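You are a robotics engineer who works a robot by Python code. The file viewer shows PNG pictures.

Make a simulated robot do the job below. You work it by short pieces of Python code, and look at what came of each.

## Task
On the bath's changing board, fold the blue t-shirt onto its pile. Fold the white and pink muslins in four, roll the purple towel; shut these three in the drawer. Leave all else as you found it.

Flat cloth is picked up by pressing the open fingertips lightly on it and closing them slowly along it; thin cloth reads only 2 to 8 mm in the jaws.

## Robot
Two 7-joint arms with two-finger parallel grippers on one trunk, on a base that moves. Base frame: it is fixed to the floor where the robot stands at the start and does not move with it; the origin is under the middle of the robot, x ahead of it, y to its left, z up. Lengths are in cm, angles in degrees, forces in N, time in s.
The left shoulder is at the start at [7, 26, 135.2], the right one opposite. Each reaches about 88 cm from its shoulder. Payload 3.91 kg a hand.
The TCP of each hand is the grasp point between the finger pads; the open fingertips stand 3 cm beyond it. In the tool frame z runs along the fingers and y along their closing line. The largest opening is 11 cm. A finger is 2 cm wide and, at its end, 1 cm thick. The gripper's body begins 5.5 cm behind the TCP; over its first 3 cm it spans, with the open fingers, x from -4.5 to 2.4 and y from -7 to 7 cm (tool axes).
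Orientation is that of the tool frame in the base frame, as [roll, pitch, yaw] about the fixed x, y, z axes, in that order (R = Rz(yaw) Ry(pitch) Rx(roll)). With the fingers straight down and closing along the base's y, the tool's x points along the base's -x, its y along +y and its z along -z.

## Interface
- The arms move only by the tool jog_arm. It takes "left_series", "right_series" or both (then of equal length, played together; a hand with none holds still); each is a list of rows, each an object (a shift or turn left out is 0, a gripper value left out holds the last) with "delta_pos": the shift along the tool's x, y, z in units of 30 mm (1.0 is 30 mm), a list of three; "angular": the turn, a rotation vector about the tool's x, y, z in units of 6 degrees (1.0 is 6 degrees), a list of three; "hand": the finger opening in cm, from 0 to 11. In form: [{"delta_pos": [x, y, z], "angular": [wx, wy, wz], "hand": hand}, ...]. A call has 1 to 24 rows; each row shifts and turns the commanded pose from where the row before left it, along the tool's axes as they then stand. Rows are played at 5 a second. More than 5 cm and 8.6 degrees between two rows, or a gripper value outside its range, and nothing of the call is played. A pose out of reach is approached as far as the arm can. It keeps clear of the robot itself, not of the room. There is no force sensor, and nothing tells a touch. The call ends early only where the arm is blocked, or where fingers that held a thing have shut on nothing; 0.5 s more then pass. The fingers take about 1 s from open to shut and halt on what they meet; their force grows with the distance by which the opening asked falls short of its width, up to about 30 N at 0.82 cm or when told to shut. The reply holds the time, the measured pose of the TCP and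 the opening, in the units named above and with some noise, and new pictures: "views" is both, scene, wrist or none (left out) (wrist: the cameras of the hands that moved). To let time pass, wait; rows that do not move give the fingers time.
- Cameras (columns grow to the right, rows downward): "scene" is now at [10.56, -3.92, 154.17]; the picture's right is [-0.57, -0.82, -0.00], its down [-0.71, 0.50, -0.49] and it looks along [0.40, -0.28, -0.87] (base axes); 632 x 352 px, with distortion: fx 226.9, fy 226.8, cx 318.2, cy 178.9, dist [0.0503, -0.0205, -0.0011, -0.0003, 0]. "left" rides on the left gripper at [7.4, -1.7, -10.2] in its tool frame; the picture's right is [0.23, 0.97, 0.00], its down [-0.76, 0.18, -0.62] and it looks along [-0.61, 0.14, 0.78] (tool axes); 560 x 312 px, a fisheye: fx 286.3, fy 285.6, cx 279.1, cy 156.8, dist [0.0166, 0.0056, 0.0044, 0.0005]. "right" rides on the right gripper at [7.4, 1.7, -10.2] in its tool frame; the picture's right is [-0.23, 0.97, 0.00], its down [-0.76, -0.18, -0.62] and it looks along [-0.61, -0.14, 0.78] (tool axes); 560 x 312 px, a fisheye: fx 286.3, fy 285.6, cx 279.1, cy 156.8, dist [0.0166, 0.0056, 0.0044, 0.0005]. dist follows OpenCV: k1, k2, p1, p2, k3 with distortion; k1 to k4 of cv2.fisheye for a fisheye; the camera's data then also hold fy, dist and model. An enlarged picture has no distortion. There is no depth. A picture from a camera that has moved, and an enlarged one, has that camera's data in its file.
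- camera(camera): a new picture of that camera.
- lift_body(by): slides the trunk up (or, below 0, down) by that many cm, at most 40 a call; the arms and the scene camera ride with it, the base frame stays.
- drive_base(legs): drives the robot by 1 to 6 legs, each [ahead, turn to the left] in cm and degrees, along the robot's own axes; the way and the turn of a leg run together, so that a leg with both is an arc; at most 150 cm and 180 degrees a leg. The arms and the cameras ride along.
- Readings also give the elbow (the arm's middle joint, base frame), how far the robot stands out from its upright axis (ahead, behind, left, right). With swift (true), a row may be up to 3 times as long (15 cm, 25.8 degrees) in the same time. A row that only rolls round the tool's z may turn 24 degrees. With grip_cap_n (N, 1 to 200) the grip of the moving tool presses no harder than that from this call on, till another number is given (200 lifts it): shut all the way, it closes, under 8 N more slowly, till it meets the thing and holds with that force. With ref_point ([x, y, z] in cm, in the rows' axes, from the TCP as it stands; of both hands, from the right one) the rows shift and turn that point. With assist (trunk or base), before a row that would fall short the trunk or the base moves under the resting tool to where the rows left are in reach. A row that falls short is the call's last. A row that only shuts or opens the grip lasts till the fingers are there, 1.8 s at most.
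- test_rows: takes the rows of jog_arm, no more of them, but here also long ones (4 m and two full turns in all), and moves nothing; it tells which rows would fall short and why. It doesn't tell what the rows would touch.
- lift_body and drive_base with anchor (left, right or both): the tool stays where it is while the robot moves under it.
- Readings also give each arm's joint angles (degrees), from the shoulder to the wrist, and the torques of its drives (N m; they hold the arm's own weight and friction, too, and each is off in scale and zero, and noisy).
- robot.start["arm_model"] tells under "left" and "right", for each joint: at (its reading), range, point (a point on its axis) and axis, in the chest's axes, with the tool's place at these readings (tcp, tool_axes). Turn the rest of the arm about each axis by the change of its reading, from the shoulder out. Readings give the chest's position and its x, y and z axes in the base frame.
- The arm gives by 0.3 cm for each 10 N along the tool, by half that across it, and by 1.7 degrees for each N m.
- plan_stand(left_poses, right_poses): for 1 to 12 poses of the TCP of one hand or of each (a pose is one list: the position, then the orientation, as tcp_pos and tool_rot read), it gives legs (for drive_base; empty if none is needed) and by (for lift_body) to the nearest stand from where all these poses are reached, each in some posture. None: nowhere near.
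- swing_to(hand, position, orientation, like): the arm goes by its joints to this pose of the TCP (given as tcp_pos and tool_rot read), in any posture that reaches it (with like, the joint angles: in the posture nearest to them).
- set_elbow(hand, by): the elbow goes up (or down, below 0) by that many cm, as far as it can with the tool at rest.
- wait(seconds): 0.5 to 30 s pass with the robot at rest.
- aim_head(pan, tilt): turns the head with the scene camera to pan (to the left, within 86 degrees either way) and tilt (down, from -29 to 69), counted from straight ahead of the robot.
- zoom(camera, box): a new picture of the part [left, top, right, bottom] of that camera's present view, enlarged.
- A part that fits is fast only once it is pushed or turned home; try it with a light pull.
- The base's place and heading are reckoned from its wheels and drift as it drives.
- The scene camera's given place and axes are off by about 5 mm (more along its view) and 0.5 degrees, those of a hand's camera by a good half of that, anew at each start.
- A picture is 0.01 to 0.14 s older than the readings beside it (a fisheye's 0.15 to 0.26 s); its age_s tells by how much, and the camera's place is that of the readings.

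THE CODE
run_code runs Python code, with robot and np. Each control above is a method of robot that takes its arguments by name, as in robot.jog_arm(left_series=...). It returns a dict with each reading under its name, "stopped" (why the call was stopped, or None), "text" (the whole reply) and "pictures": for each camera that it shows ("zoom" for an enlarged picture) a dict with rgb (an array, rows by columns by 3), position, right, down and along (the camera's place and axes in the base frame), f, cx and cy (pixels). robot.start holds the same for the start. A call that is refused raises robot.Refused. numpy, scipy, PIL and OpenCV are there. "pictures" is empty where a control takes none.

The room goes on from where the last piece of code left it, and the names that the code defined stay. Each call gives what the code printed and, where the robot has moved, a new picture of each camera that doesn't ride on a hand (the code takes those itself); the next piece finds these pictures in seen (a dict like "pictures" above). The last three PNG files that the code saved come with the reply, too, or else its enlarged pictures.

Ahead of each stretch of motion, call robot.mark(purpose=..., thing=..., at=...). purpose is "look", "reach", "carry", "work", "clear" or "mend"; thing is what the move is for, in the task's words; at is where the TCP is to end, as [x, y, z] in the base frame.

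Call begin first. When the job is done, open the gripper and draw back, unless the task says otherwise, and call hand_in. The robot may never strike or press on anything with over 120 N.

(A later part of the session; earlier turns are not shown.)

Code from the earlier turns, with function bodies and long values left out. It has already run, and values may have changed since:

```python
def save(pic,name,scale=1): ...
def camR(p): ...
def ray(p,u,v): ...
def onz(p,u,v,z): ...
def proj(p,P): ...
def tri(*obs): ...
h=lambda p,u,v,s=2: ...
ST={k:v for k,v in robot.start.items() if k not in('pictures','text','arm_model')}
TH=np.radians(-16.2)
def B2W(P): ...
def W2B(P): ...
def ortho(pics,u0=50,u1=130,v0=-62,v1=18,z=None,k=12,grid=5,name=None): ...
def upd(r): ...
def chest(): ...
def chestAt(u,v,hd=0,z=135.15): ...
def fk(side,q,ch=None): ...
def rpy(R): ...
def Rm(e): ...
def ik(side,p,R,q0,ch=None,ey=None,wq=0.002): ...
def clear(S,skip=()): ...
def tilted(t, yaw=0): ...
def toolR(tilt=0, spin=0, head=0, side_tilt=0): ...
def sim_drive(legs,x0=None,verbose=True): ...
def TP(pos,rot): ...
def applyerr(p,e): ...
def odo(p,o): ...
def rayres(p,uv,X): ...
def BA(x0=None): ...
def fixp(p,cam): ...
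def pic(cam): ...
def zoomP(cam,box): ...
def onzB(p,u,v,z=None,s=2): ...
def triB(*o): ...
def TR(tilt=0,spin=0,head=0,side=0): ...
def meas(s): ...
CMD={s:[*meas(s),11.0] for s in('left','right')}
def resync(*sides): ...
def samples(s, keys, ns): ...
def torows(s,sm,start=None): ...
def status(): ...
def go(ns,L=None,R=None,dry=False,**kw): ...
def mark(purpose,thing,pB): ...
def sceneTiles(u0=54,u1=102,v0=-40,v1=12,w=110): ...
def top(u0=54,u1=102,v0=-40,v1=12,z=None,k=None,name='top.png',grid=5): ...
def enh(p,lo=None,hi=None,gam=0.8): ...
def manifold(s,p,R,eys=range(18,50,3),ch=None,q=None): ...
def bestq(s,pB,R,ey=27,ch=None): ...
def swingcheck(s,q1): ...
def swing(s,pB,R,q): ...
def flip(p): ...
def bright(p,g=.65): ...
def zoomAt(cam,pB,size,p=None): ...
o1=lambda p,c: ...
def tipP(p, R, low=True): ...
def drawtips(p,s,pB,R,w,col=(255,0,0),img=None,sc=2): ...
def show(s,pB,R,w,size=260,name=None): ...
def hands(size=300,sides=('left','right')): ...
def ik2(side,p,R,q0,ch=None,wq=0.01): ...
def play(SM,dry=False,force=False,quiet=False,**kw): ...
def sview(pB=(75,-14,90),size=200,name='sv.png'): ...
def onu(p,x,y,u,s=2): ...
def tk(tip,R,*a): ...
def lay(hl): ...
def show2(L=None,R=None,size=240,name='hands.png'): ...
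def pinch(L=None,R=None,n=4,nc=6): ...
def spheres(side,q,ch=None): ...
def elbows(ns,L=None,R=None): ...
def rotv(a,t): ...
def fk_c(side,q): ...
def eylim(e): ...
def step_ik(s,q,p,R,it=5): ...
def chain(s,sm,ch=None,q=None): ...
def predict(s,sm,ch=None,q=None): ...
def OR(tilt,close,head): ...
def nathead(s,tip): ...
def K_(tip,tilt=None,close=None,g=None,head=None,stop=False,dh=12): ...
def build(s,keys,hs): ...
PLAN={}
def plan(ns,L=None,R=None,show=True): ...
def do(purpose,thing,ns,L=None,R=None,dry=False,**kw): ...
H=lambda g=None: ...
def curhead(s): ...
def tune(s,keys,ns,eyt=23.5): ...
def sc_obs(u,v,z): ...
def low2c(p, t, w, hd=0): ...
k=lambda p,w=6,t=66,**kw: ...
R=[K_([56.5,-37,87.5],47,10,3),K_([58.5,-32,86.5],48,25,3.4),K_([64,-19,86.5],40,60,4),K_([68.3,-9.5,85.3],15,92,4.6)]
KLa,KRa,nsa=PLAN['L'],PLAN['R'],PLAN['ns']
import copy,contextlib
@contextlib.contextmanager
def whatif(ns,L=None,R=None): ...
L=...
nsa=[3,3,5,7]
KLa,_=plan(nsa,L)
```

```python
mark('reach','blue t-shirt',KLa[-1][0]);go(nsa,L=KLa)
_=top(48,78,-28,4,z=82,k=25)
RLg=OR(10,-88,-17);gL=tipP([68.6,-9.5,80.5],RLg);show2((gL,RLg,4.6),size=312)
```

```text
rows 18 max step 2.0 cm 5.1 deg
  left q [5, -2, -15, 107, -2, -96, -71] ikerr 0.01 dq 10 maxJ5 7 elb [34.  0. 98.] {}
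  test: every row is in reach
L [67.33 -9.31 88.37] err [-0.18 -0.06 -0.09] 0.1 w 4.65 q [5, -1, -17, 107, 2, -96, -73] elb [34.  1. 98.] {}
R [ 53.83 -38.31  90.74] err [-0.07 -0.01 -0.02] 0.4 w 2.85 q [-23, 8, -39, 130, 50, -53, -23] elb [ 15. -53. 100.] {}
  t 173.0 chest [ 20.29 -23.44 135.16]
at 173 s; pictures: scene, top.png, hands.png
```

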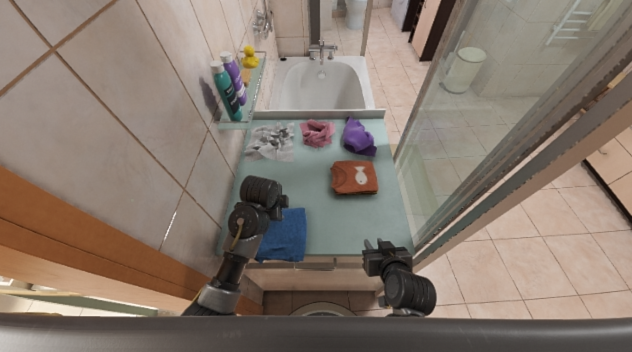

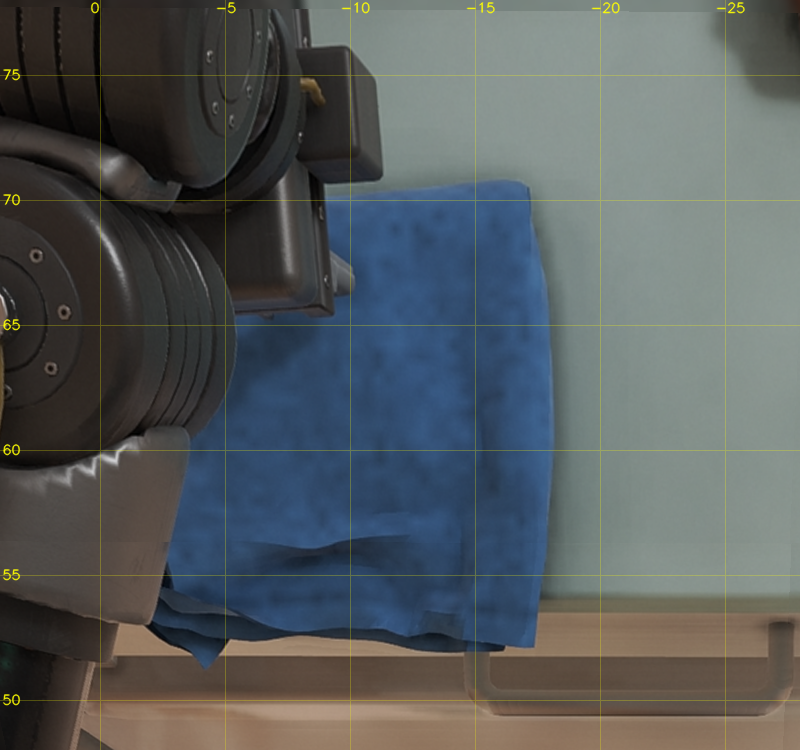

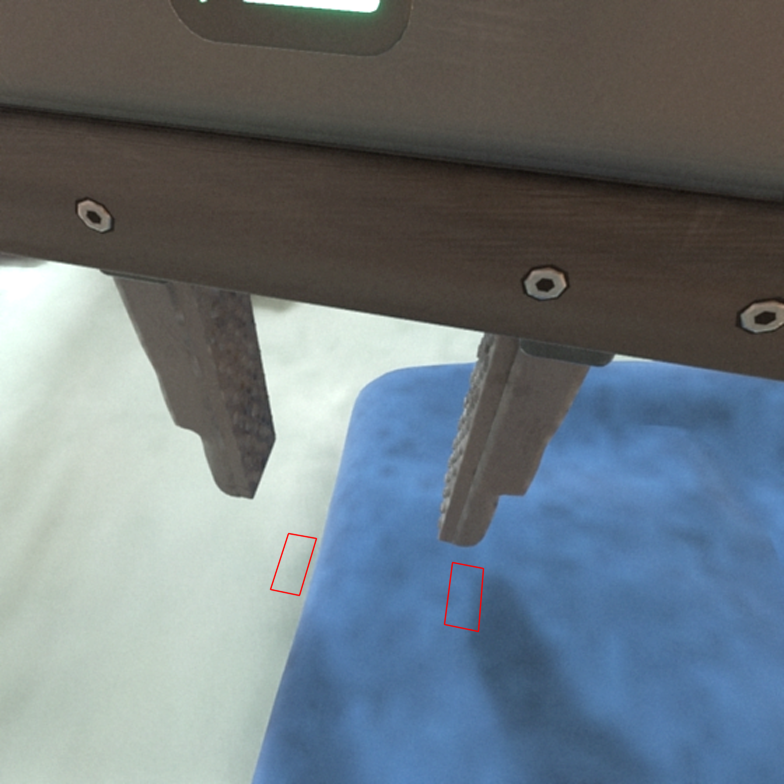

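```python
L=[K_([68.7,-9.5,80.5],4,-88,5.0,stop=True),H(5.0),H(0),H(0)]
do('reach','blue t-shirt',[6,1,7,2],L);hands(312,('left',))
```

```text
L heads [-17]
left ey [24, 24, 23, 23, 23, 23, 23, 23] J5 [2, 2, 2, 2, 2, 2, 2, 2] {} 0.0
rows 16 max step 1.2 cm 2.8 deg
  left q [11, -3, -17, 91, 2, -99, -73] ikerr 0.00 dq 4 maxJ5 2 elb [38. -0. 99.] {}
  test: every row is in reach
L [68.38 -9.55 83.99] err [-0.12 -0.11  0.48] 0.3 w 0.78 q [11, -3, -16, 92, 2, -100, -73] elb [38. -1. 99.] {}
R [ 53.74 -38.34  90.77] err [-0.16 -0.03  0.01] 0.5 w 2.85 q [-23, 8, -39, 130, 50, -53, -23] elb [ 15. -53. 100.] {}
  t 176.7 chest [ 20.15 -23.49 135.16]
at 178 s; pictures: scene, hands.png
```

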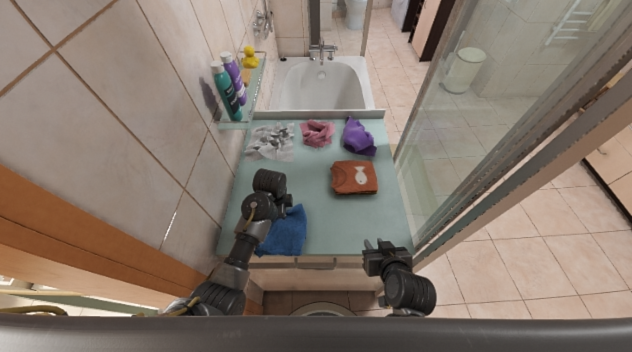

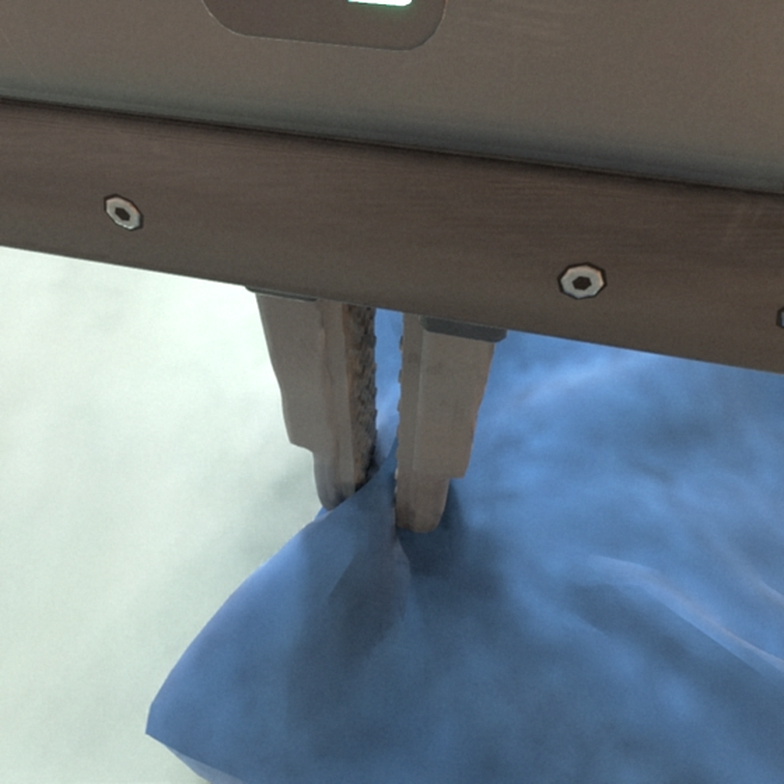

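```python
LT=[K_([66.5,-9.8,88],22,-87),K_([66,-11.5,98],44,-78),K_([75,-19,103],48,-35),K_([82.5,-26,102.5],46,0,stop=True)]
do('carry','blue t-shirt',[5,6,7,6],LT);hands(312,('left',));sview((83,-28,92),130);
Rp=flip(pic('right'));save(bright(Rp,.8),'r.png',2)
```

```text
L heads [-20, -20, -23, -22]
left ey [23, 24, 24, 24, 26, 26, 24, 23, 23, 24, 22, 20] J5 [2, 2, 2, 3, 2, 2, 4, 2, 2, 7, 14, 19] {} 0.01
rows 24 max step 2.3 cm 7.6 deg
  left q [27, -7, -37, 99, 20, -81, 20] ikerr 0.01 dq 10 maxJ5 20 elb [ 46.  -4. 103.] {}
  test: every row is in reach
L [ 80.43 -25.29 105.02] err [-0.07 -0.08 -0.17] 0.1 w 0.69 q [27, -7, -38, 99, 21, -81, 19] elb [ 46.  -4. 103.] {}
R [ 53.86 -38.33  90.72] err [-0.04 -0.02 -0.04] 0.5 w 2.85 q [-23, 8, -39, 130, 50, -53, -24] elb [ 15. -53.  99.] {}
  t 183.6 chest [ 20.34 -23.46 135.11]
at 185 s; pictures: scene, hands.png, sv.png, r.png
```

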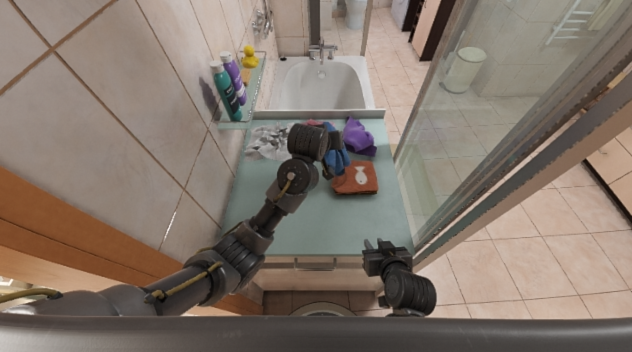

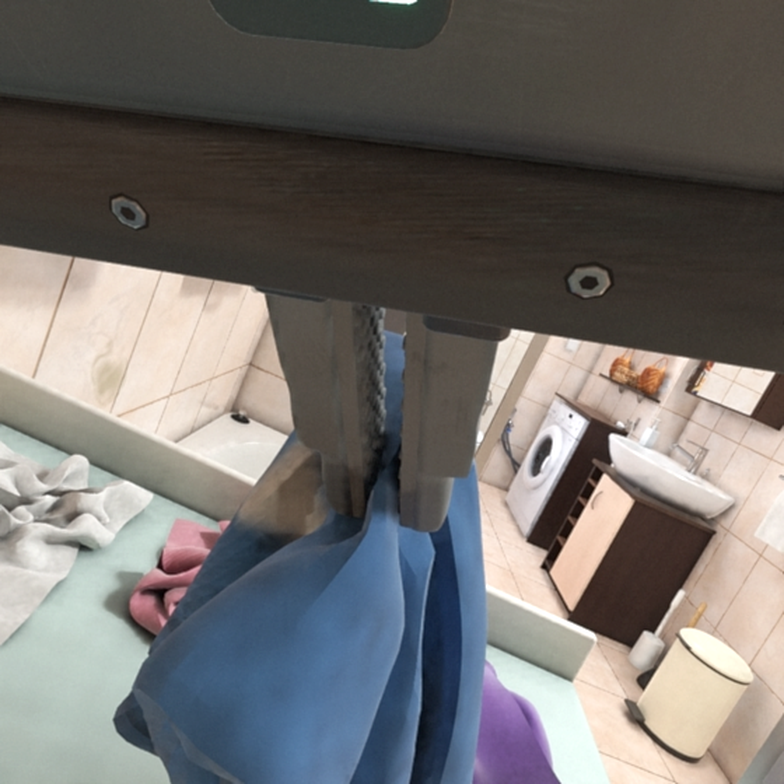

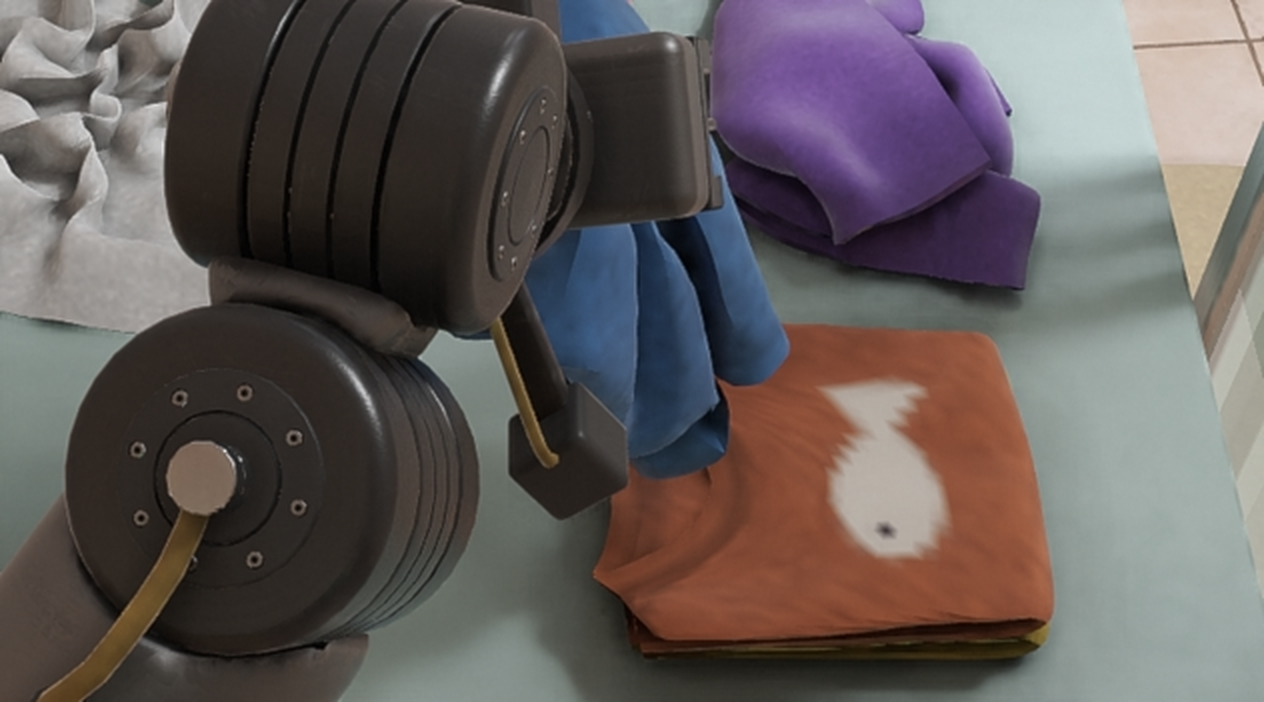

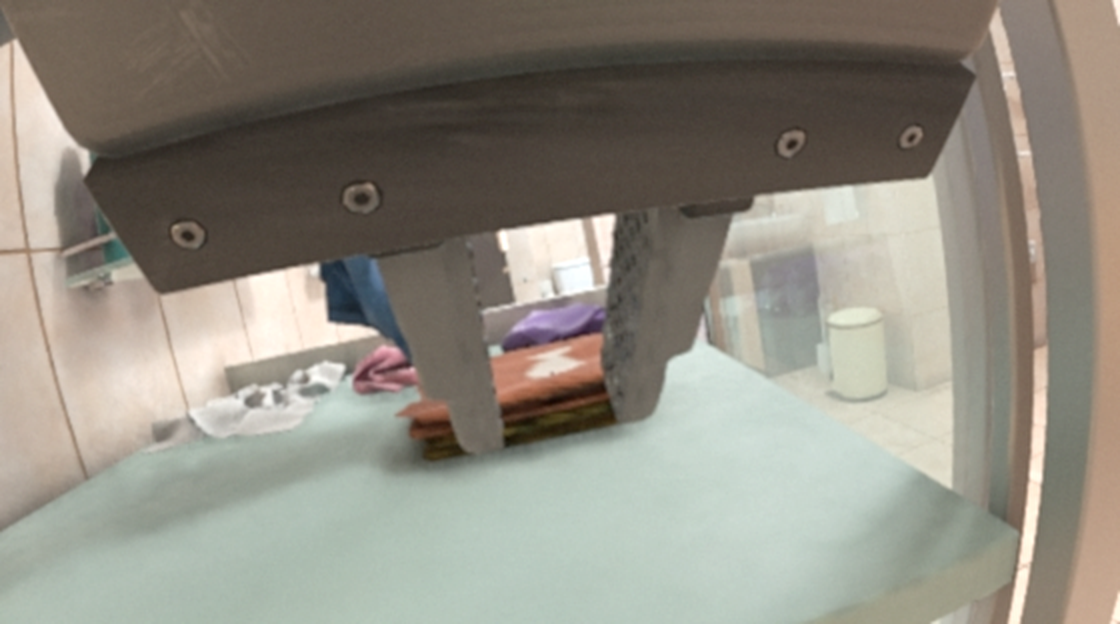

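```python
g1=zoomAt('right',[83,-26,92],150);save(bright(g1,.7),'g1.png',1.6)
g2=flip(zoomP('left',[124,0,436,312]));g2=flip(zoomP('left',[100,0,460,200]));save(bright(g2,.7),'g2.png',1.6)
g3=sview((84,-26,97),120,'g3.png')
```

```text
at 185 s; pictures: g1.png, g2.png, g3.png
```

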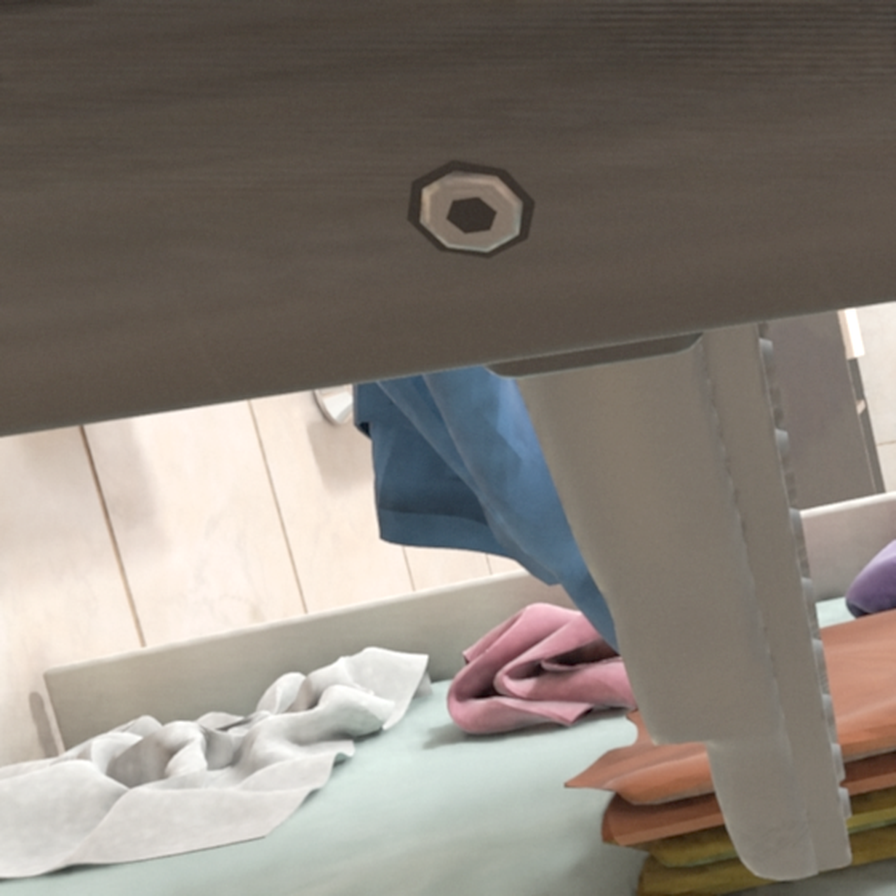

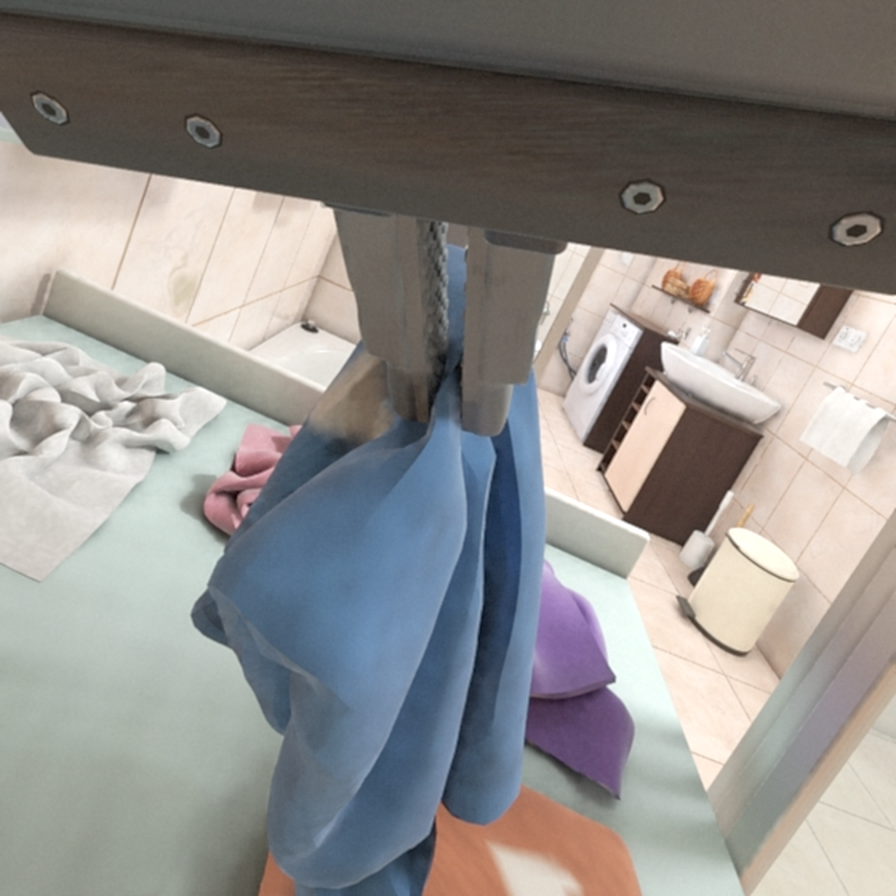

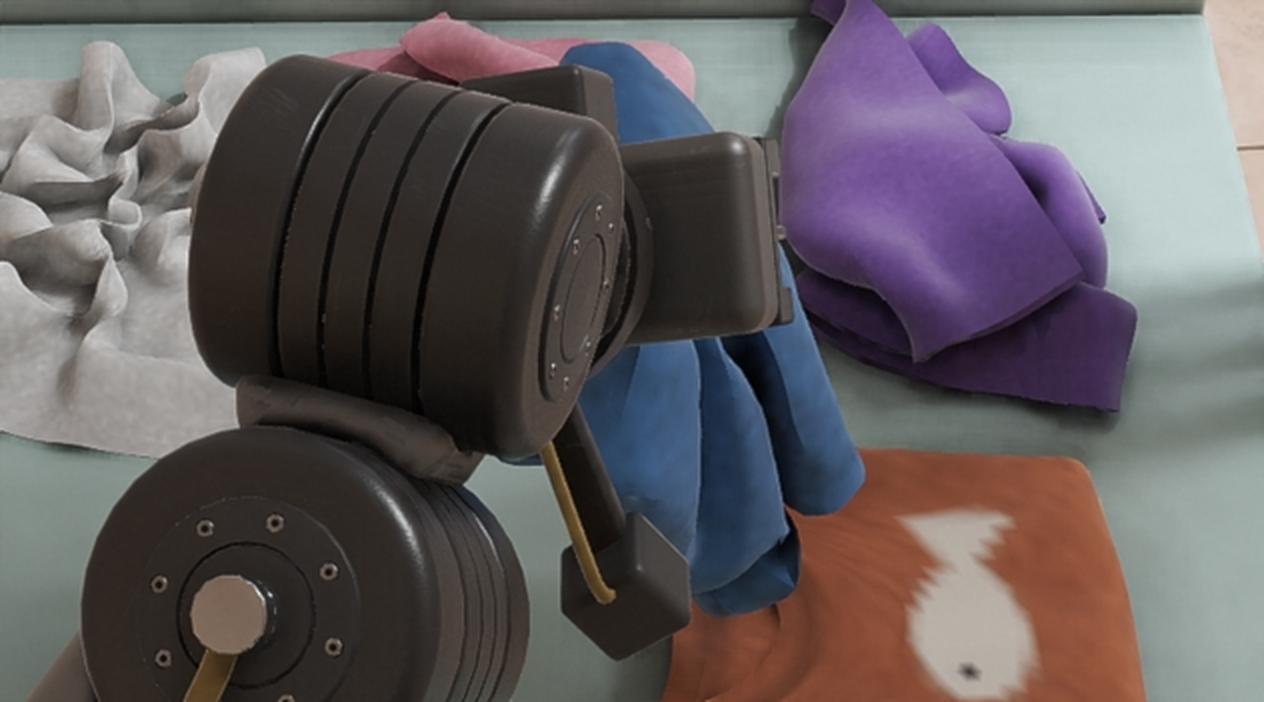

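```python
def LR(a,b,close=0):
    # fingers leaning a deg forward and b deg to the left
    z=np.array([np.tan(np.radians(a)),np.tan(np.radians(b))]);return OR(np.degrees(np.arctan(np.linalg.norm(z))),close,np.degrees(np.arctan2(z[1],z[0])))
def kk(tip,R,g=None,*a): return (tipP(tip,R),R,g,*a)
for a,b in((12,0),(12,-8),(15,5),(8,-5)):
    K=[kk([83,-26,102.5],LR(a,b))];sm=samples('left',K,[8]);Q,E,EL=chain('left',sm);print(a,b,Q[-1].round(0),E.max().round(2),EL[-1].round(0))
    for du,zc in((0,135),(0,124),(4.5,135),(4.5,128)):
        ch=chestAt(20.3+du,-23.5,-.3,zc);o=[]
        for tip,bb in(([83.5,-27,99],b),([83.5,-35,93],b-5),([83.5,-42.3,85.5],-15)):
            R_=LR(a,bb);q=Q[-1]
            for i in range(4): q,e,pts=step_ik('left',q,ch[1].T@(B2W(tipP(tip,R_))-ch[0]),ch[1].T@R_,it=8)
            o.append((q.round(0).astype(int).tolist(),round(e,1)))
        print('   ',du,zc,o)
```

```text
12 0 [  48.  -16.  -38.   69.   34. -110.    7.] 0.1 [ 35.  14. -22.]
    0 135 [([44, -17, -34, 67, 22, -103, 16], 0.8), ([36, -16, -43, 74, 34, -98, 12], 8.2), ([25, -16, -40, 80, 34, -88, 7], 16.2)]
    0 124 [([55, -19, -31, 65, 22, -110, 15], 3.1), ([45, -16, -43, 78, 34, -110, 13], 7.2), ([45, -16, -38, 69, 34, -110, 7], 19.0)]
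    4.5 135 [([43, -14, -46, 75, 39, -111, 9], 0.0), ([34, -16, -46, 77, 34, -100, 16], 5.6), ([23, -16, -47, 81, 34, -88, 16], 13.1)]
    4.5 128 [([48, -17, -40, 71, 34, -110, 10], 4.4), ([43, -22, -42, 70, 37, -105, 12], 1.4), ([28, -16, -48, 85, 34, -96, 19], 11.7)]
12 -8 [  47.  -16.  -35.   71.   48. -109.   -7.] 0.17 [ 35.  14. -23.]
    0 135 [([41, -18, -28, 72, 28, -101, 6], 1.1), ([35, -16, -41, 78, 48, -101, -2], 9.2), ([38, -16, -35, 71, 48, -109, -7], 20.6)]
    0 124 [([51, -20, -22, 71, 16, -109, 16], 2.6), ([43, -16, -41, 80, 48, -109, 1], 7.2), ([44, -16, -35, 71, 48, -109, -7], 17.1)]
    4.5 135 [([43, -14, -45, 75, 60, -111, -11], 0.0), ([32, -18, -41, 78, 48, -99, -1], 5.3), ([36, -16, -35, 71, 48, -109, -7], 19.7)]
    4.5 128 [([40, -16, -31, 83, 22, -109, 16], 3.7), ([37, -20, -37, 79, 34, -104, 11], 2.8), ([40, -16, -35, 71, 48, -109, -7], 17.6)]
15 5 [  48.  -15.  -40.   71.   21. -109.   20.] 0.01 [ 35.  14. -22.]
    0 135 [([45, -16, -36, 67, 8, -103, 30], 0.2), ([37, -15, -45, 71, 21, -95, 26], 7.1), ([44, -12, -53, 46, -30, -49, 85], 8.6)]
    0 124 [([52, -15, -38, 71, 21, -109, 19], 4.7), ([45, -15, -44, 79, 21, -109, 26], 7.2), ([32, -15, -48, 84, 21, -92, 34], 13.2)]
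    4.5 135 [([41, -13, -43, 78, 15, -110, 29], 0.0), ([38, -20, -40, 64, 1, -94, 43], 1.0), ([20, -15, -42, 79, 21, -77, 24], 12.1)]
    4.5 128 [([48, -16, -42, 73, 21, -109, 23], 4.5), ([42, -22, -37, 70, 1, -104, 42], 1.0), ([27, -15, -49, 84, 21, -89, 33], 10.7)]
8 -5 [  49.  -17.  -34.   66.   44. -111.   -4.] 0.28 [ 36.  13. -21.]
    0 135 [([43, -19, -23, 68, 11, -104, 20], 1.2), ([36, -17, -38, 74, 44, -102, 0], 9.0), ([40, -17, -34, 66, 44, -111, -4], 21.1)]
    0 124 [([56, -19, -33, 62, 44, -111, -4], 3.9), ([45, -17, -39, 76, 44, -111, 3], 7.4), ([46, -17, -34, 66, 44, -111, -4], 17.8)]
    4.5 135 [([45, -15, -44, 71, 56, -113, -7], 0.1), ([34, -19, -39, 74, 44, -101, 2], 5.1), ([39, -17, -34, 66, 44, -111, -4], 20.2)]
    4.5 128 [([41, -21, -19, 78, -5, -111, 32], 3.7), ([41, -22, -37, 73, 38, -108, 7], 2.6), ([42, -17, -34, 66, 44, -111, -4], 18.2)]
at 185 s; pictures: none, as the robot has not moved
```

```python
def basepose():
    x,y,hd=ST['robot x, y, heading'];P=W2B([x,y,0]);return P[0],P[1],hd-np.degrees(TH)
def setchest(u,v,hd,z):
    c,C=chestAt(u,v,hd,z);ST['chest position']=c.tolist();ST['chest axes']=C.T.tolist();ST['robot x, y, heading']=[c[0],c[1],hd+np.degrees(TH)]
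def simbase(ahead=0,turn=0,up=0,anchor=(),n=15):
    u,v,hd=basepose();z=ST['chest position'][2];worst={};em=0
    for i in range(n):
        hd+=turn/n/2;u+=ahead/n*np.cos(np.radians(hd));v+=ahead/n*np.sin(np.radians(hd));hd+=turn/n/2;z+=up/n;setchest(u,v,hd,z)
        for s in('left','right'):
            if s in anchor:
                Q,E,_=chain(s,[CMD[s]]);ST[s+'_joint angles']=Q[0].tolist();em=max(em,E[0])
            else: CMD[s][0],CMD[s][1]=fk(s,ST[s+'_joint angles'])[:2]
            S=spheres(s,ST[s+'_joint angles'])
            for k,(d,j) in clear(S).items():
                if d<worst.get((s,k),(99,))[0]: worst[(s,k)]=(d,j)
    print('base',np.round([u,v,hd,z],1),'ikerr',round(em,2),{s:np.round(ST[s+'_joint angles']).astype(int).tolist() for s in anchor},{k:v for k,v in worst.items() if v[0]<4})
def simgo(ns,L=None,R=None):
    for s,K in(('left',L),('right',R)):
        if K:
            sm=samples(s,K,ns);Q,E,EL=chain(s,sm);w=predict(s,sm)[2];ST[s+'_joint angles']=Q[-1].tolist();CMD[s]=list(sm[-1])
            print(' ',s,Q[-1].round(0),'err %.2f'%E.max(),'minJ6 %.0f maxJ5 %.0f'%(Q[:,5].min(),np.abs(Q[:,4]).max()),'elb',EL[-1].round(0),w)
for turn,up in((-22,7.5),(-18,7.5),(-22,0)):
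  with whatif([1]):
    simbase(up=up,anchor=['left']);simbase(turn=turn,anchor=['left'])
    simgo([8],[kk([83.3,-26.5,101],LR(11,-10))])
    simgo([3,5,6],[kk([83.5,-27,99],LR(11,-10)),kk([83.5,-35,93],LR(11,-12)),kk([83.5,-42.3,85.5],LR(11,-14))])
```

```text
base [ 20.2 -23.3  -0.3 142.6] ikerr 0.01 {'left': [21, -9, -34, 92, 16, -68, 19]} {}
base [ 20.2 -23.3 -22.3 142.6] ikerr 0.0 {'left': [11, 10, -26, 112, 28, -75, 21]} {('right', 'post'): (2.8, 17)}
  left [  26.   -1.   -8.   94.   20. -106.   12.] err 0.00 minJ6 -106 maxJ5 26 elb [ 26.  25. -33.] {}
  left [ 36. -15.  -3.  44.  11. -64.  22.] err 0.01 minJ6 -105 maxJ5 20 elb [ 31.  16. -28.] {}
base [ 20.2 -23.3  -0.3 142.6] ikerr 0.01 {'left': [21, -9, -34, 92, 16, -68, 19]} {}
base [ 20.2 -23.3 -18.3 142.6] ikerr 0.0 {'left': [13, 7, -27, 109, 26, -74, 21]} {('right', 'post'): (2.8, 17)}
  left [  28.   -4.  -11.   89.   18. -104.   13.] err 0.00 minJ6 -104 maxJ5 24 elb [ 27.  23. -32.] {}
  left [ 41. -16.  -9.  33.   1. -59.  34.] err 0.01 minJ6 -103 maxJ5 18 elb [ 33.  15. -26.] {}
base [ 20.2 -23.3  -0.3 135.1] ikerr 0.0 {'left': [27, -7, -37, 99, 21, -81, 19]} {}
base [ 20.2 -23.3 -22.3 135.1] ikerr 0.0 {'left': [22, 19, -35, 120, 31, -90, 30]} {('left', 'wall'): (3.7, 5), ('right', 'post'): (2.8, 17)}
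  left [  31.   -1.   -8.   98.   15. -113.   17.] err 1.99 minJ6 -113 maxJ5 32 elb [ 29.  25. -31.] {}
  left [ 34. -13.  -9.  62.   3. -80.  34.] err 1.96 minJ6 -114 maxJ5 15 elb [ 30.  17. -29.] {}
at 185 s; pictures: none, as the robot has not moved
```

```python
mark('carry','blue t-shirt',[83,-26.5,105])
r=upd(robot.lift_body(by=7.5,anchor='left'));print(r['stopped'])
r=upd(robot.drive_base(legs=[[0,-22]],anchor='left'));print(r['stopped'],ST['robot x, y, heading'])
resync();status()
go([8],L=[kk([83.3,-26.5,102],LR(11,-10))])
g2=flip(zoomP('left',[100,0,460,200]));save(bright(g2,.7),'g2.png',1.6)
g3=sview((84,-26,94),120,'g3.png')
Rp=flip(pic('right'));save(bright(Rp,.8),'r.png',2)
```

```text
None
None [13.13, -27.95, -38.4]
L [ 80.43 -25.29 105.02] err [0. 0. 0.] 0.0 w 0.69 q [12, 11, -28, 112, 31, -76, 21] elb [ 48.  -0. 107.] {}
R [ 45.85 -49.78  98.2 ] err [0. 0. 0.] 0.0 w 2.85 q [-23, 7, -39, 130, 50, -53, -25] elb [  4. -48. 107.] {}
  t 191.6 chest [ 20.36 -23.42 142.6 ]
rows 8 max step 0.4 cm 5.1 deg
  left q [27, 0, -10, 95, 23, -108, 11] ikerr 0.00 dq 5 maxJ5 29 elb [ 55. -10. 110.] {}
  test: every row is in reach
L [ 82.64 -25.97 105.06] err [-0.1   0.02 -0.01] 0.1 w 0.69 q [26, 0, -10, 95, 23, -108, 11] elb [ 55. -10. 110.] {}
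R [ 45.82 -49.82  98.19] err [-0.03 -0.04 -0.01] 0.0 w 2.85 q [-23, 7, -39, 130, 50, -53, -25] elb [  4. -48. 107.] {}
  t 194.3 chest [ 20.33 -23.48 142.6 ]
at 195 s; pictures: scene, g2.png, g3.png, r.png
```

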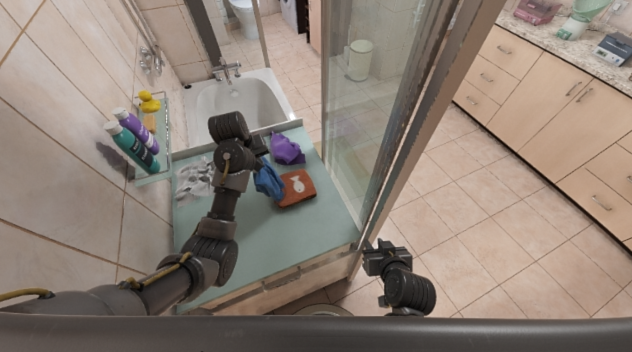

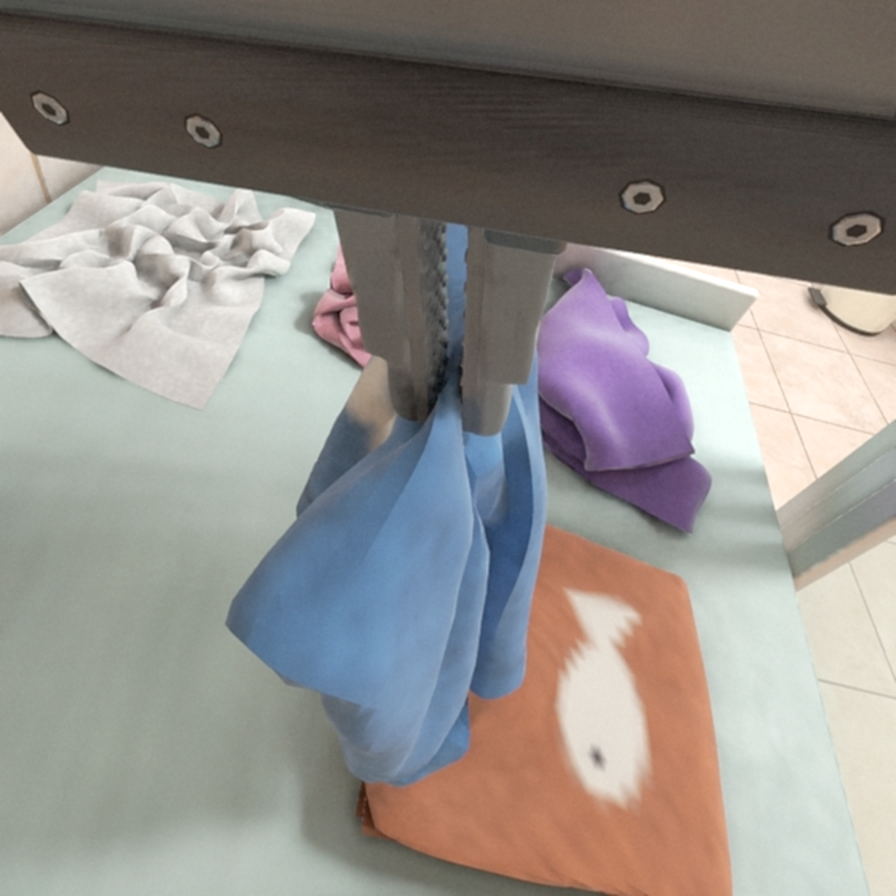

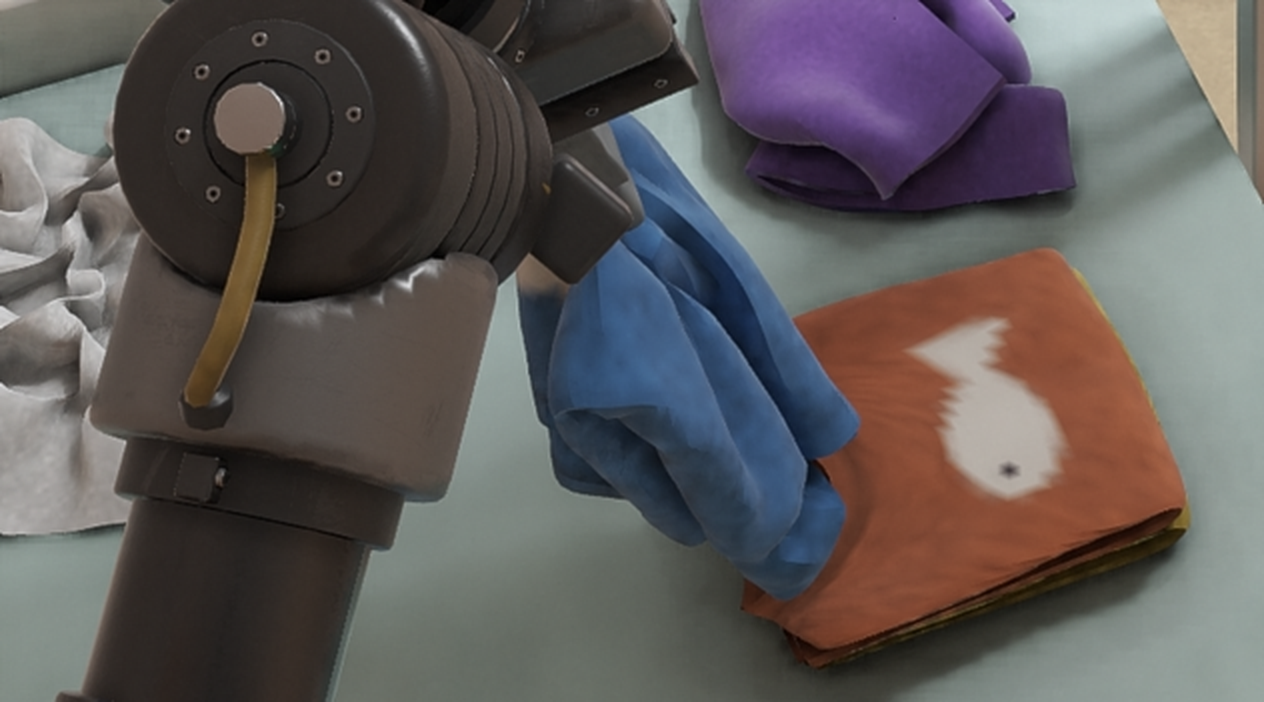

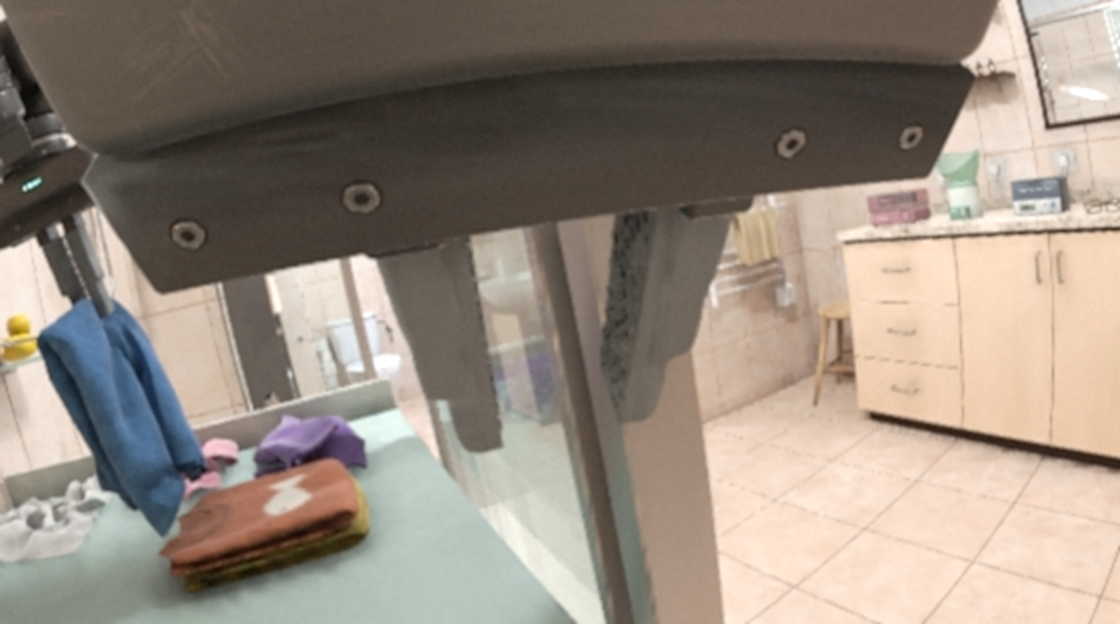

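```python
g1=zoomAt('right',[83,-26,93],150);save(bright(g1,.7),'g1.png',2)
g3=sview((83,-26,92),70,'g3.png');save(bright(g3,.8),'g3.png',2)
```

```text
at 195 s; pictures: g1.png, g3.png
```

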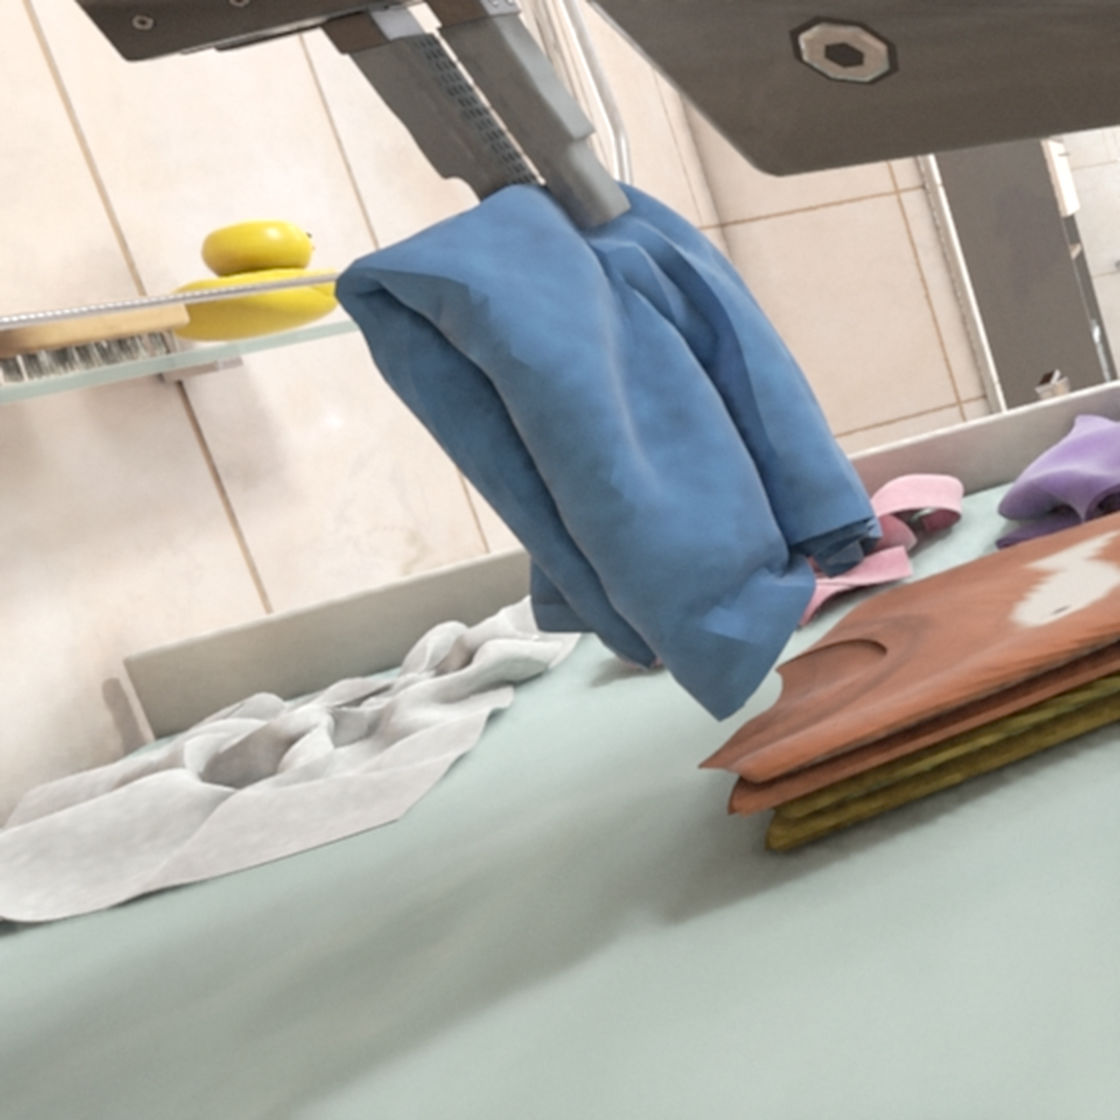

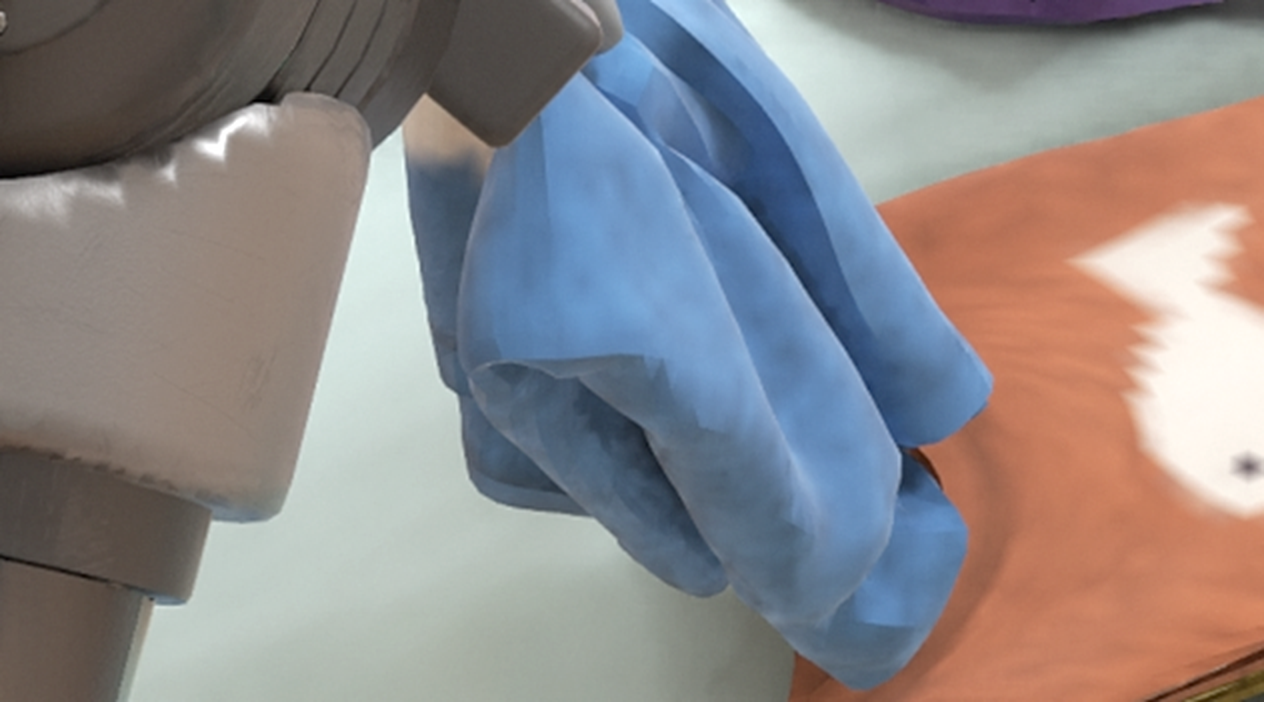

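```python
for nm,a,b in(('hem near',(865,688),(722,720)),('neck',(478,490),(535,630)),('far lobe',(992,385),(878,525)),('fold near',(472,372),(336,285)),('shoulder near',(712,595),(648,667)),('pile neck',None,(698,768))):
    if a: print(nm,*triB((g3,*a),(g1,*b)))
print(onzB(g1,698,768,82.85))
_=top(72,98,-48,-20,z=83.4,k=30)
```

```text
hem near [ 77.57 -28.35  85.15] [0.07 0.07]
neck [ 83.3  -22.09  88.59] [0.04 0.04]
far lobe [ 81.35 -32.96  89.07] [0.01 0.01]
fold near [ 76.68 -23.66 101.64] [0.05 0.05]
shoulder near [ 79.93 -25.99  86.98] [0.02 0.02]
[ 80.1  -26.27  82.85]
at 195 s; pictures: top.png
```

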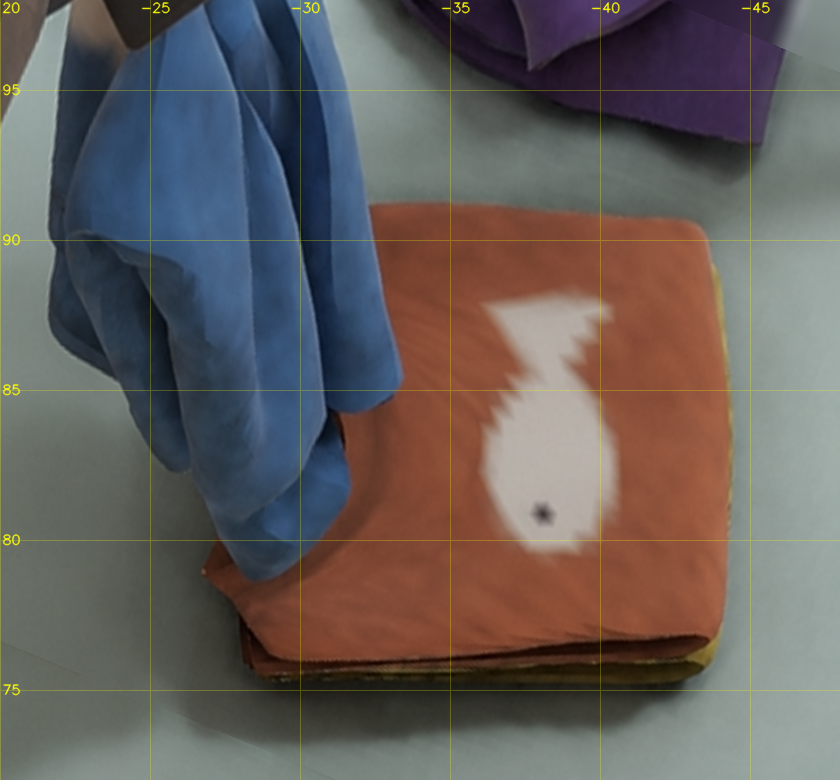

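```python
K=[kk([83.5,-19,99],LR(11,-8)),kk([83.6,-18.5,95],LR(10,-8)),kk([83.7,-24,93],LR(10,-8)),kk([83.7,-33,90.5],LR(10,-9)),kk([83.7,-39.5,87.8],LR(10,-10)),kk([83.7,-42.3,85.3],LR(10,-10),0,'s')]
ns=[4,3,4,5,4,4]
with whatif([1]): simgo(ns,K)
mark('carry','blue t-shirt',K[-1][0]);go(ns,L=K)
_=top(70,98,-50,-18,z=85.5,k=28);hands(312,('left',))
g1=zoomAt('right',[83,-35,85],150);save(bright(g1,.7),'g1.png',1.6)
```

```text
left [ 39. -16.  -5.  37.  15. -63.  21.] err 0.01 minJ6 -108 maxJ5 24 elb [ 32.  15. -26.] {}
rows 24 max step 2.5 cm 0.6 deg
  left q [39, -16, -5, 37, 15, -63, 21] ikerr 0.01 dq 5 maxJ5 24 elb [ 56. -21. 116.] {}
  test: every row is in reach
L [ 83.18 -41.79  88.55] err [-0.   -0.01  0.19] 0.3 w 0.69 q [39, -11, -13, 39, -2, -65, 42] elb [ 57. -19. 116.] {}
R [ 45.8  -49.78  98.21] err [-0.05 -0.    0.01] 0.0 w 2.85 q [-23, 7, -39, 130, 50, -53, -25] elb [  4. -48. 107.] {}
  t 201.2 chest [ 20.29 -23.43 142.61]
at 205 s; pictures: scene, top.png, hands.png, g1.png
```

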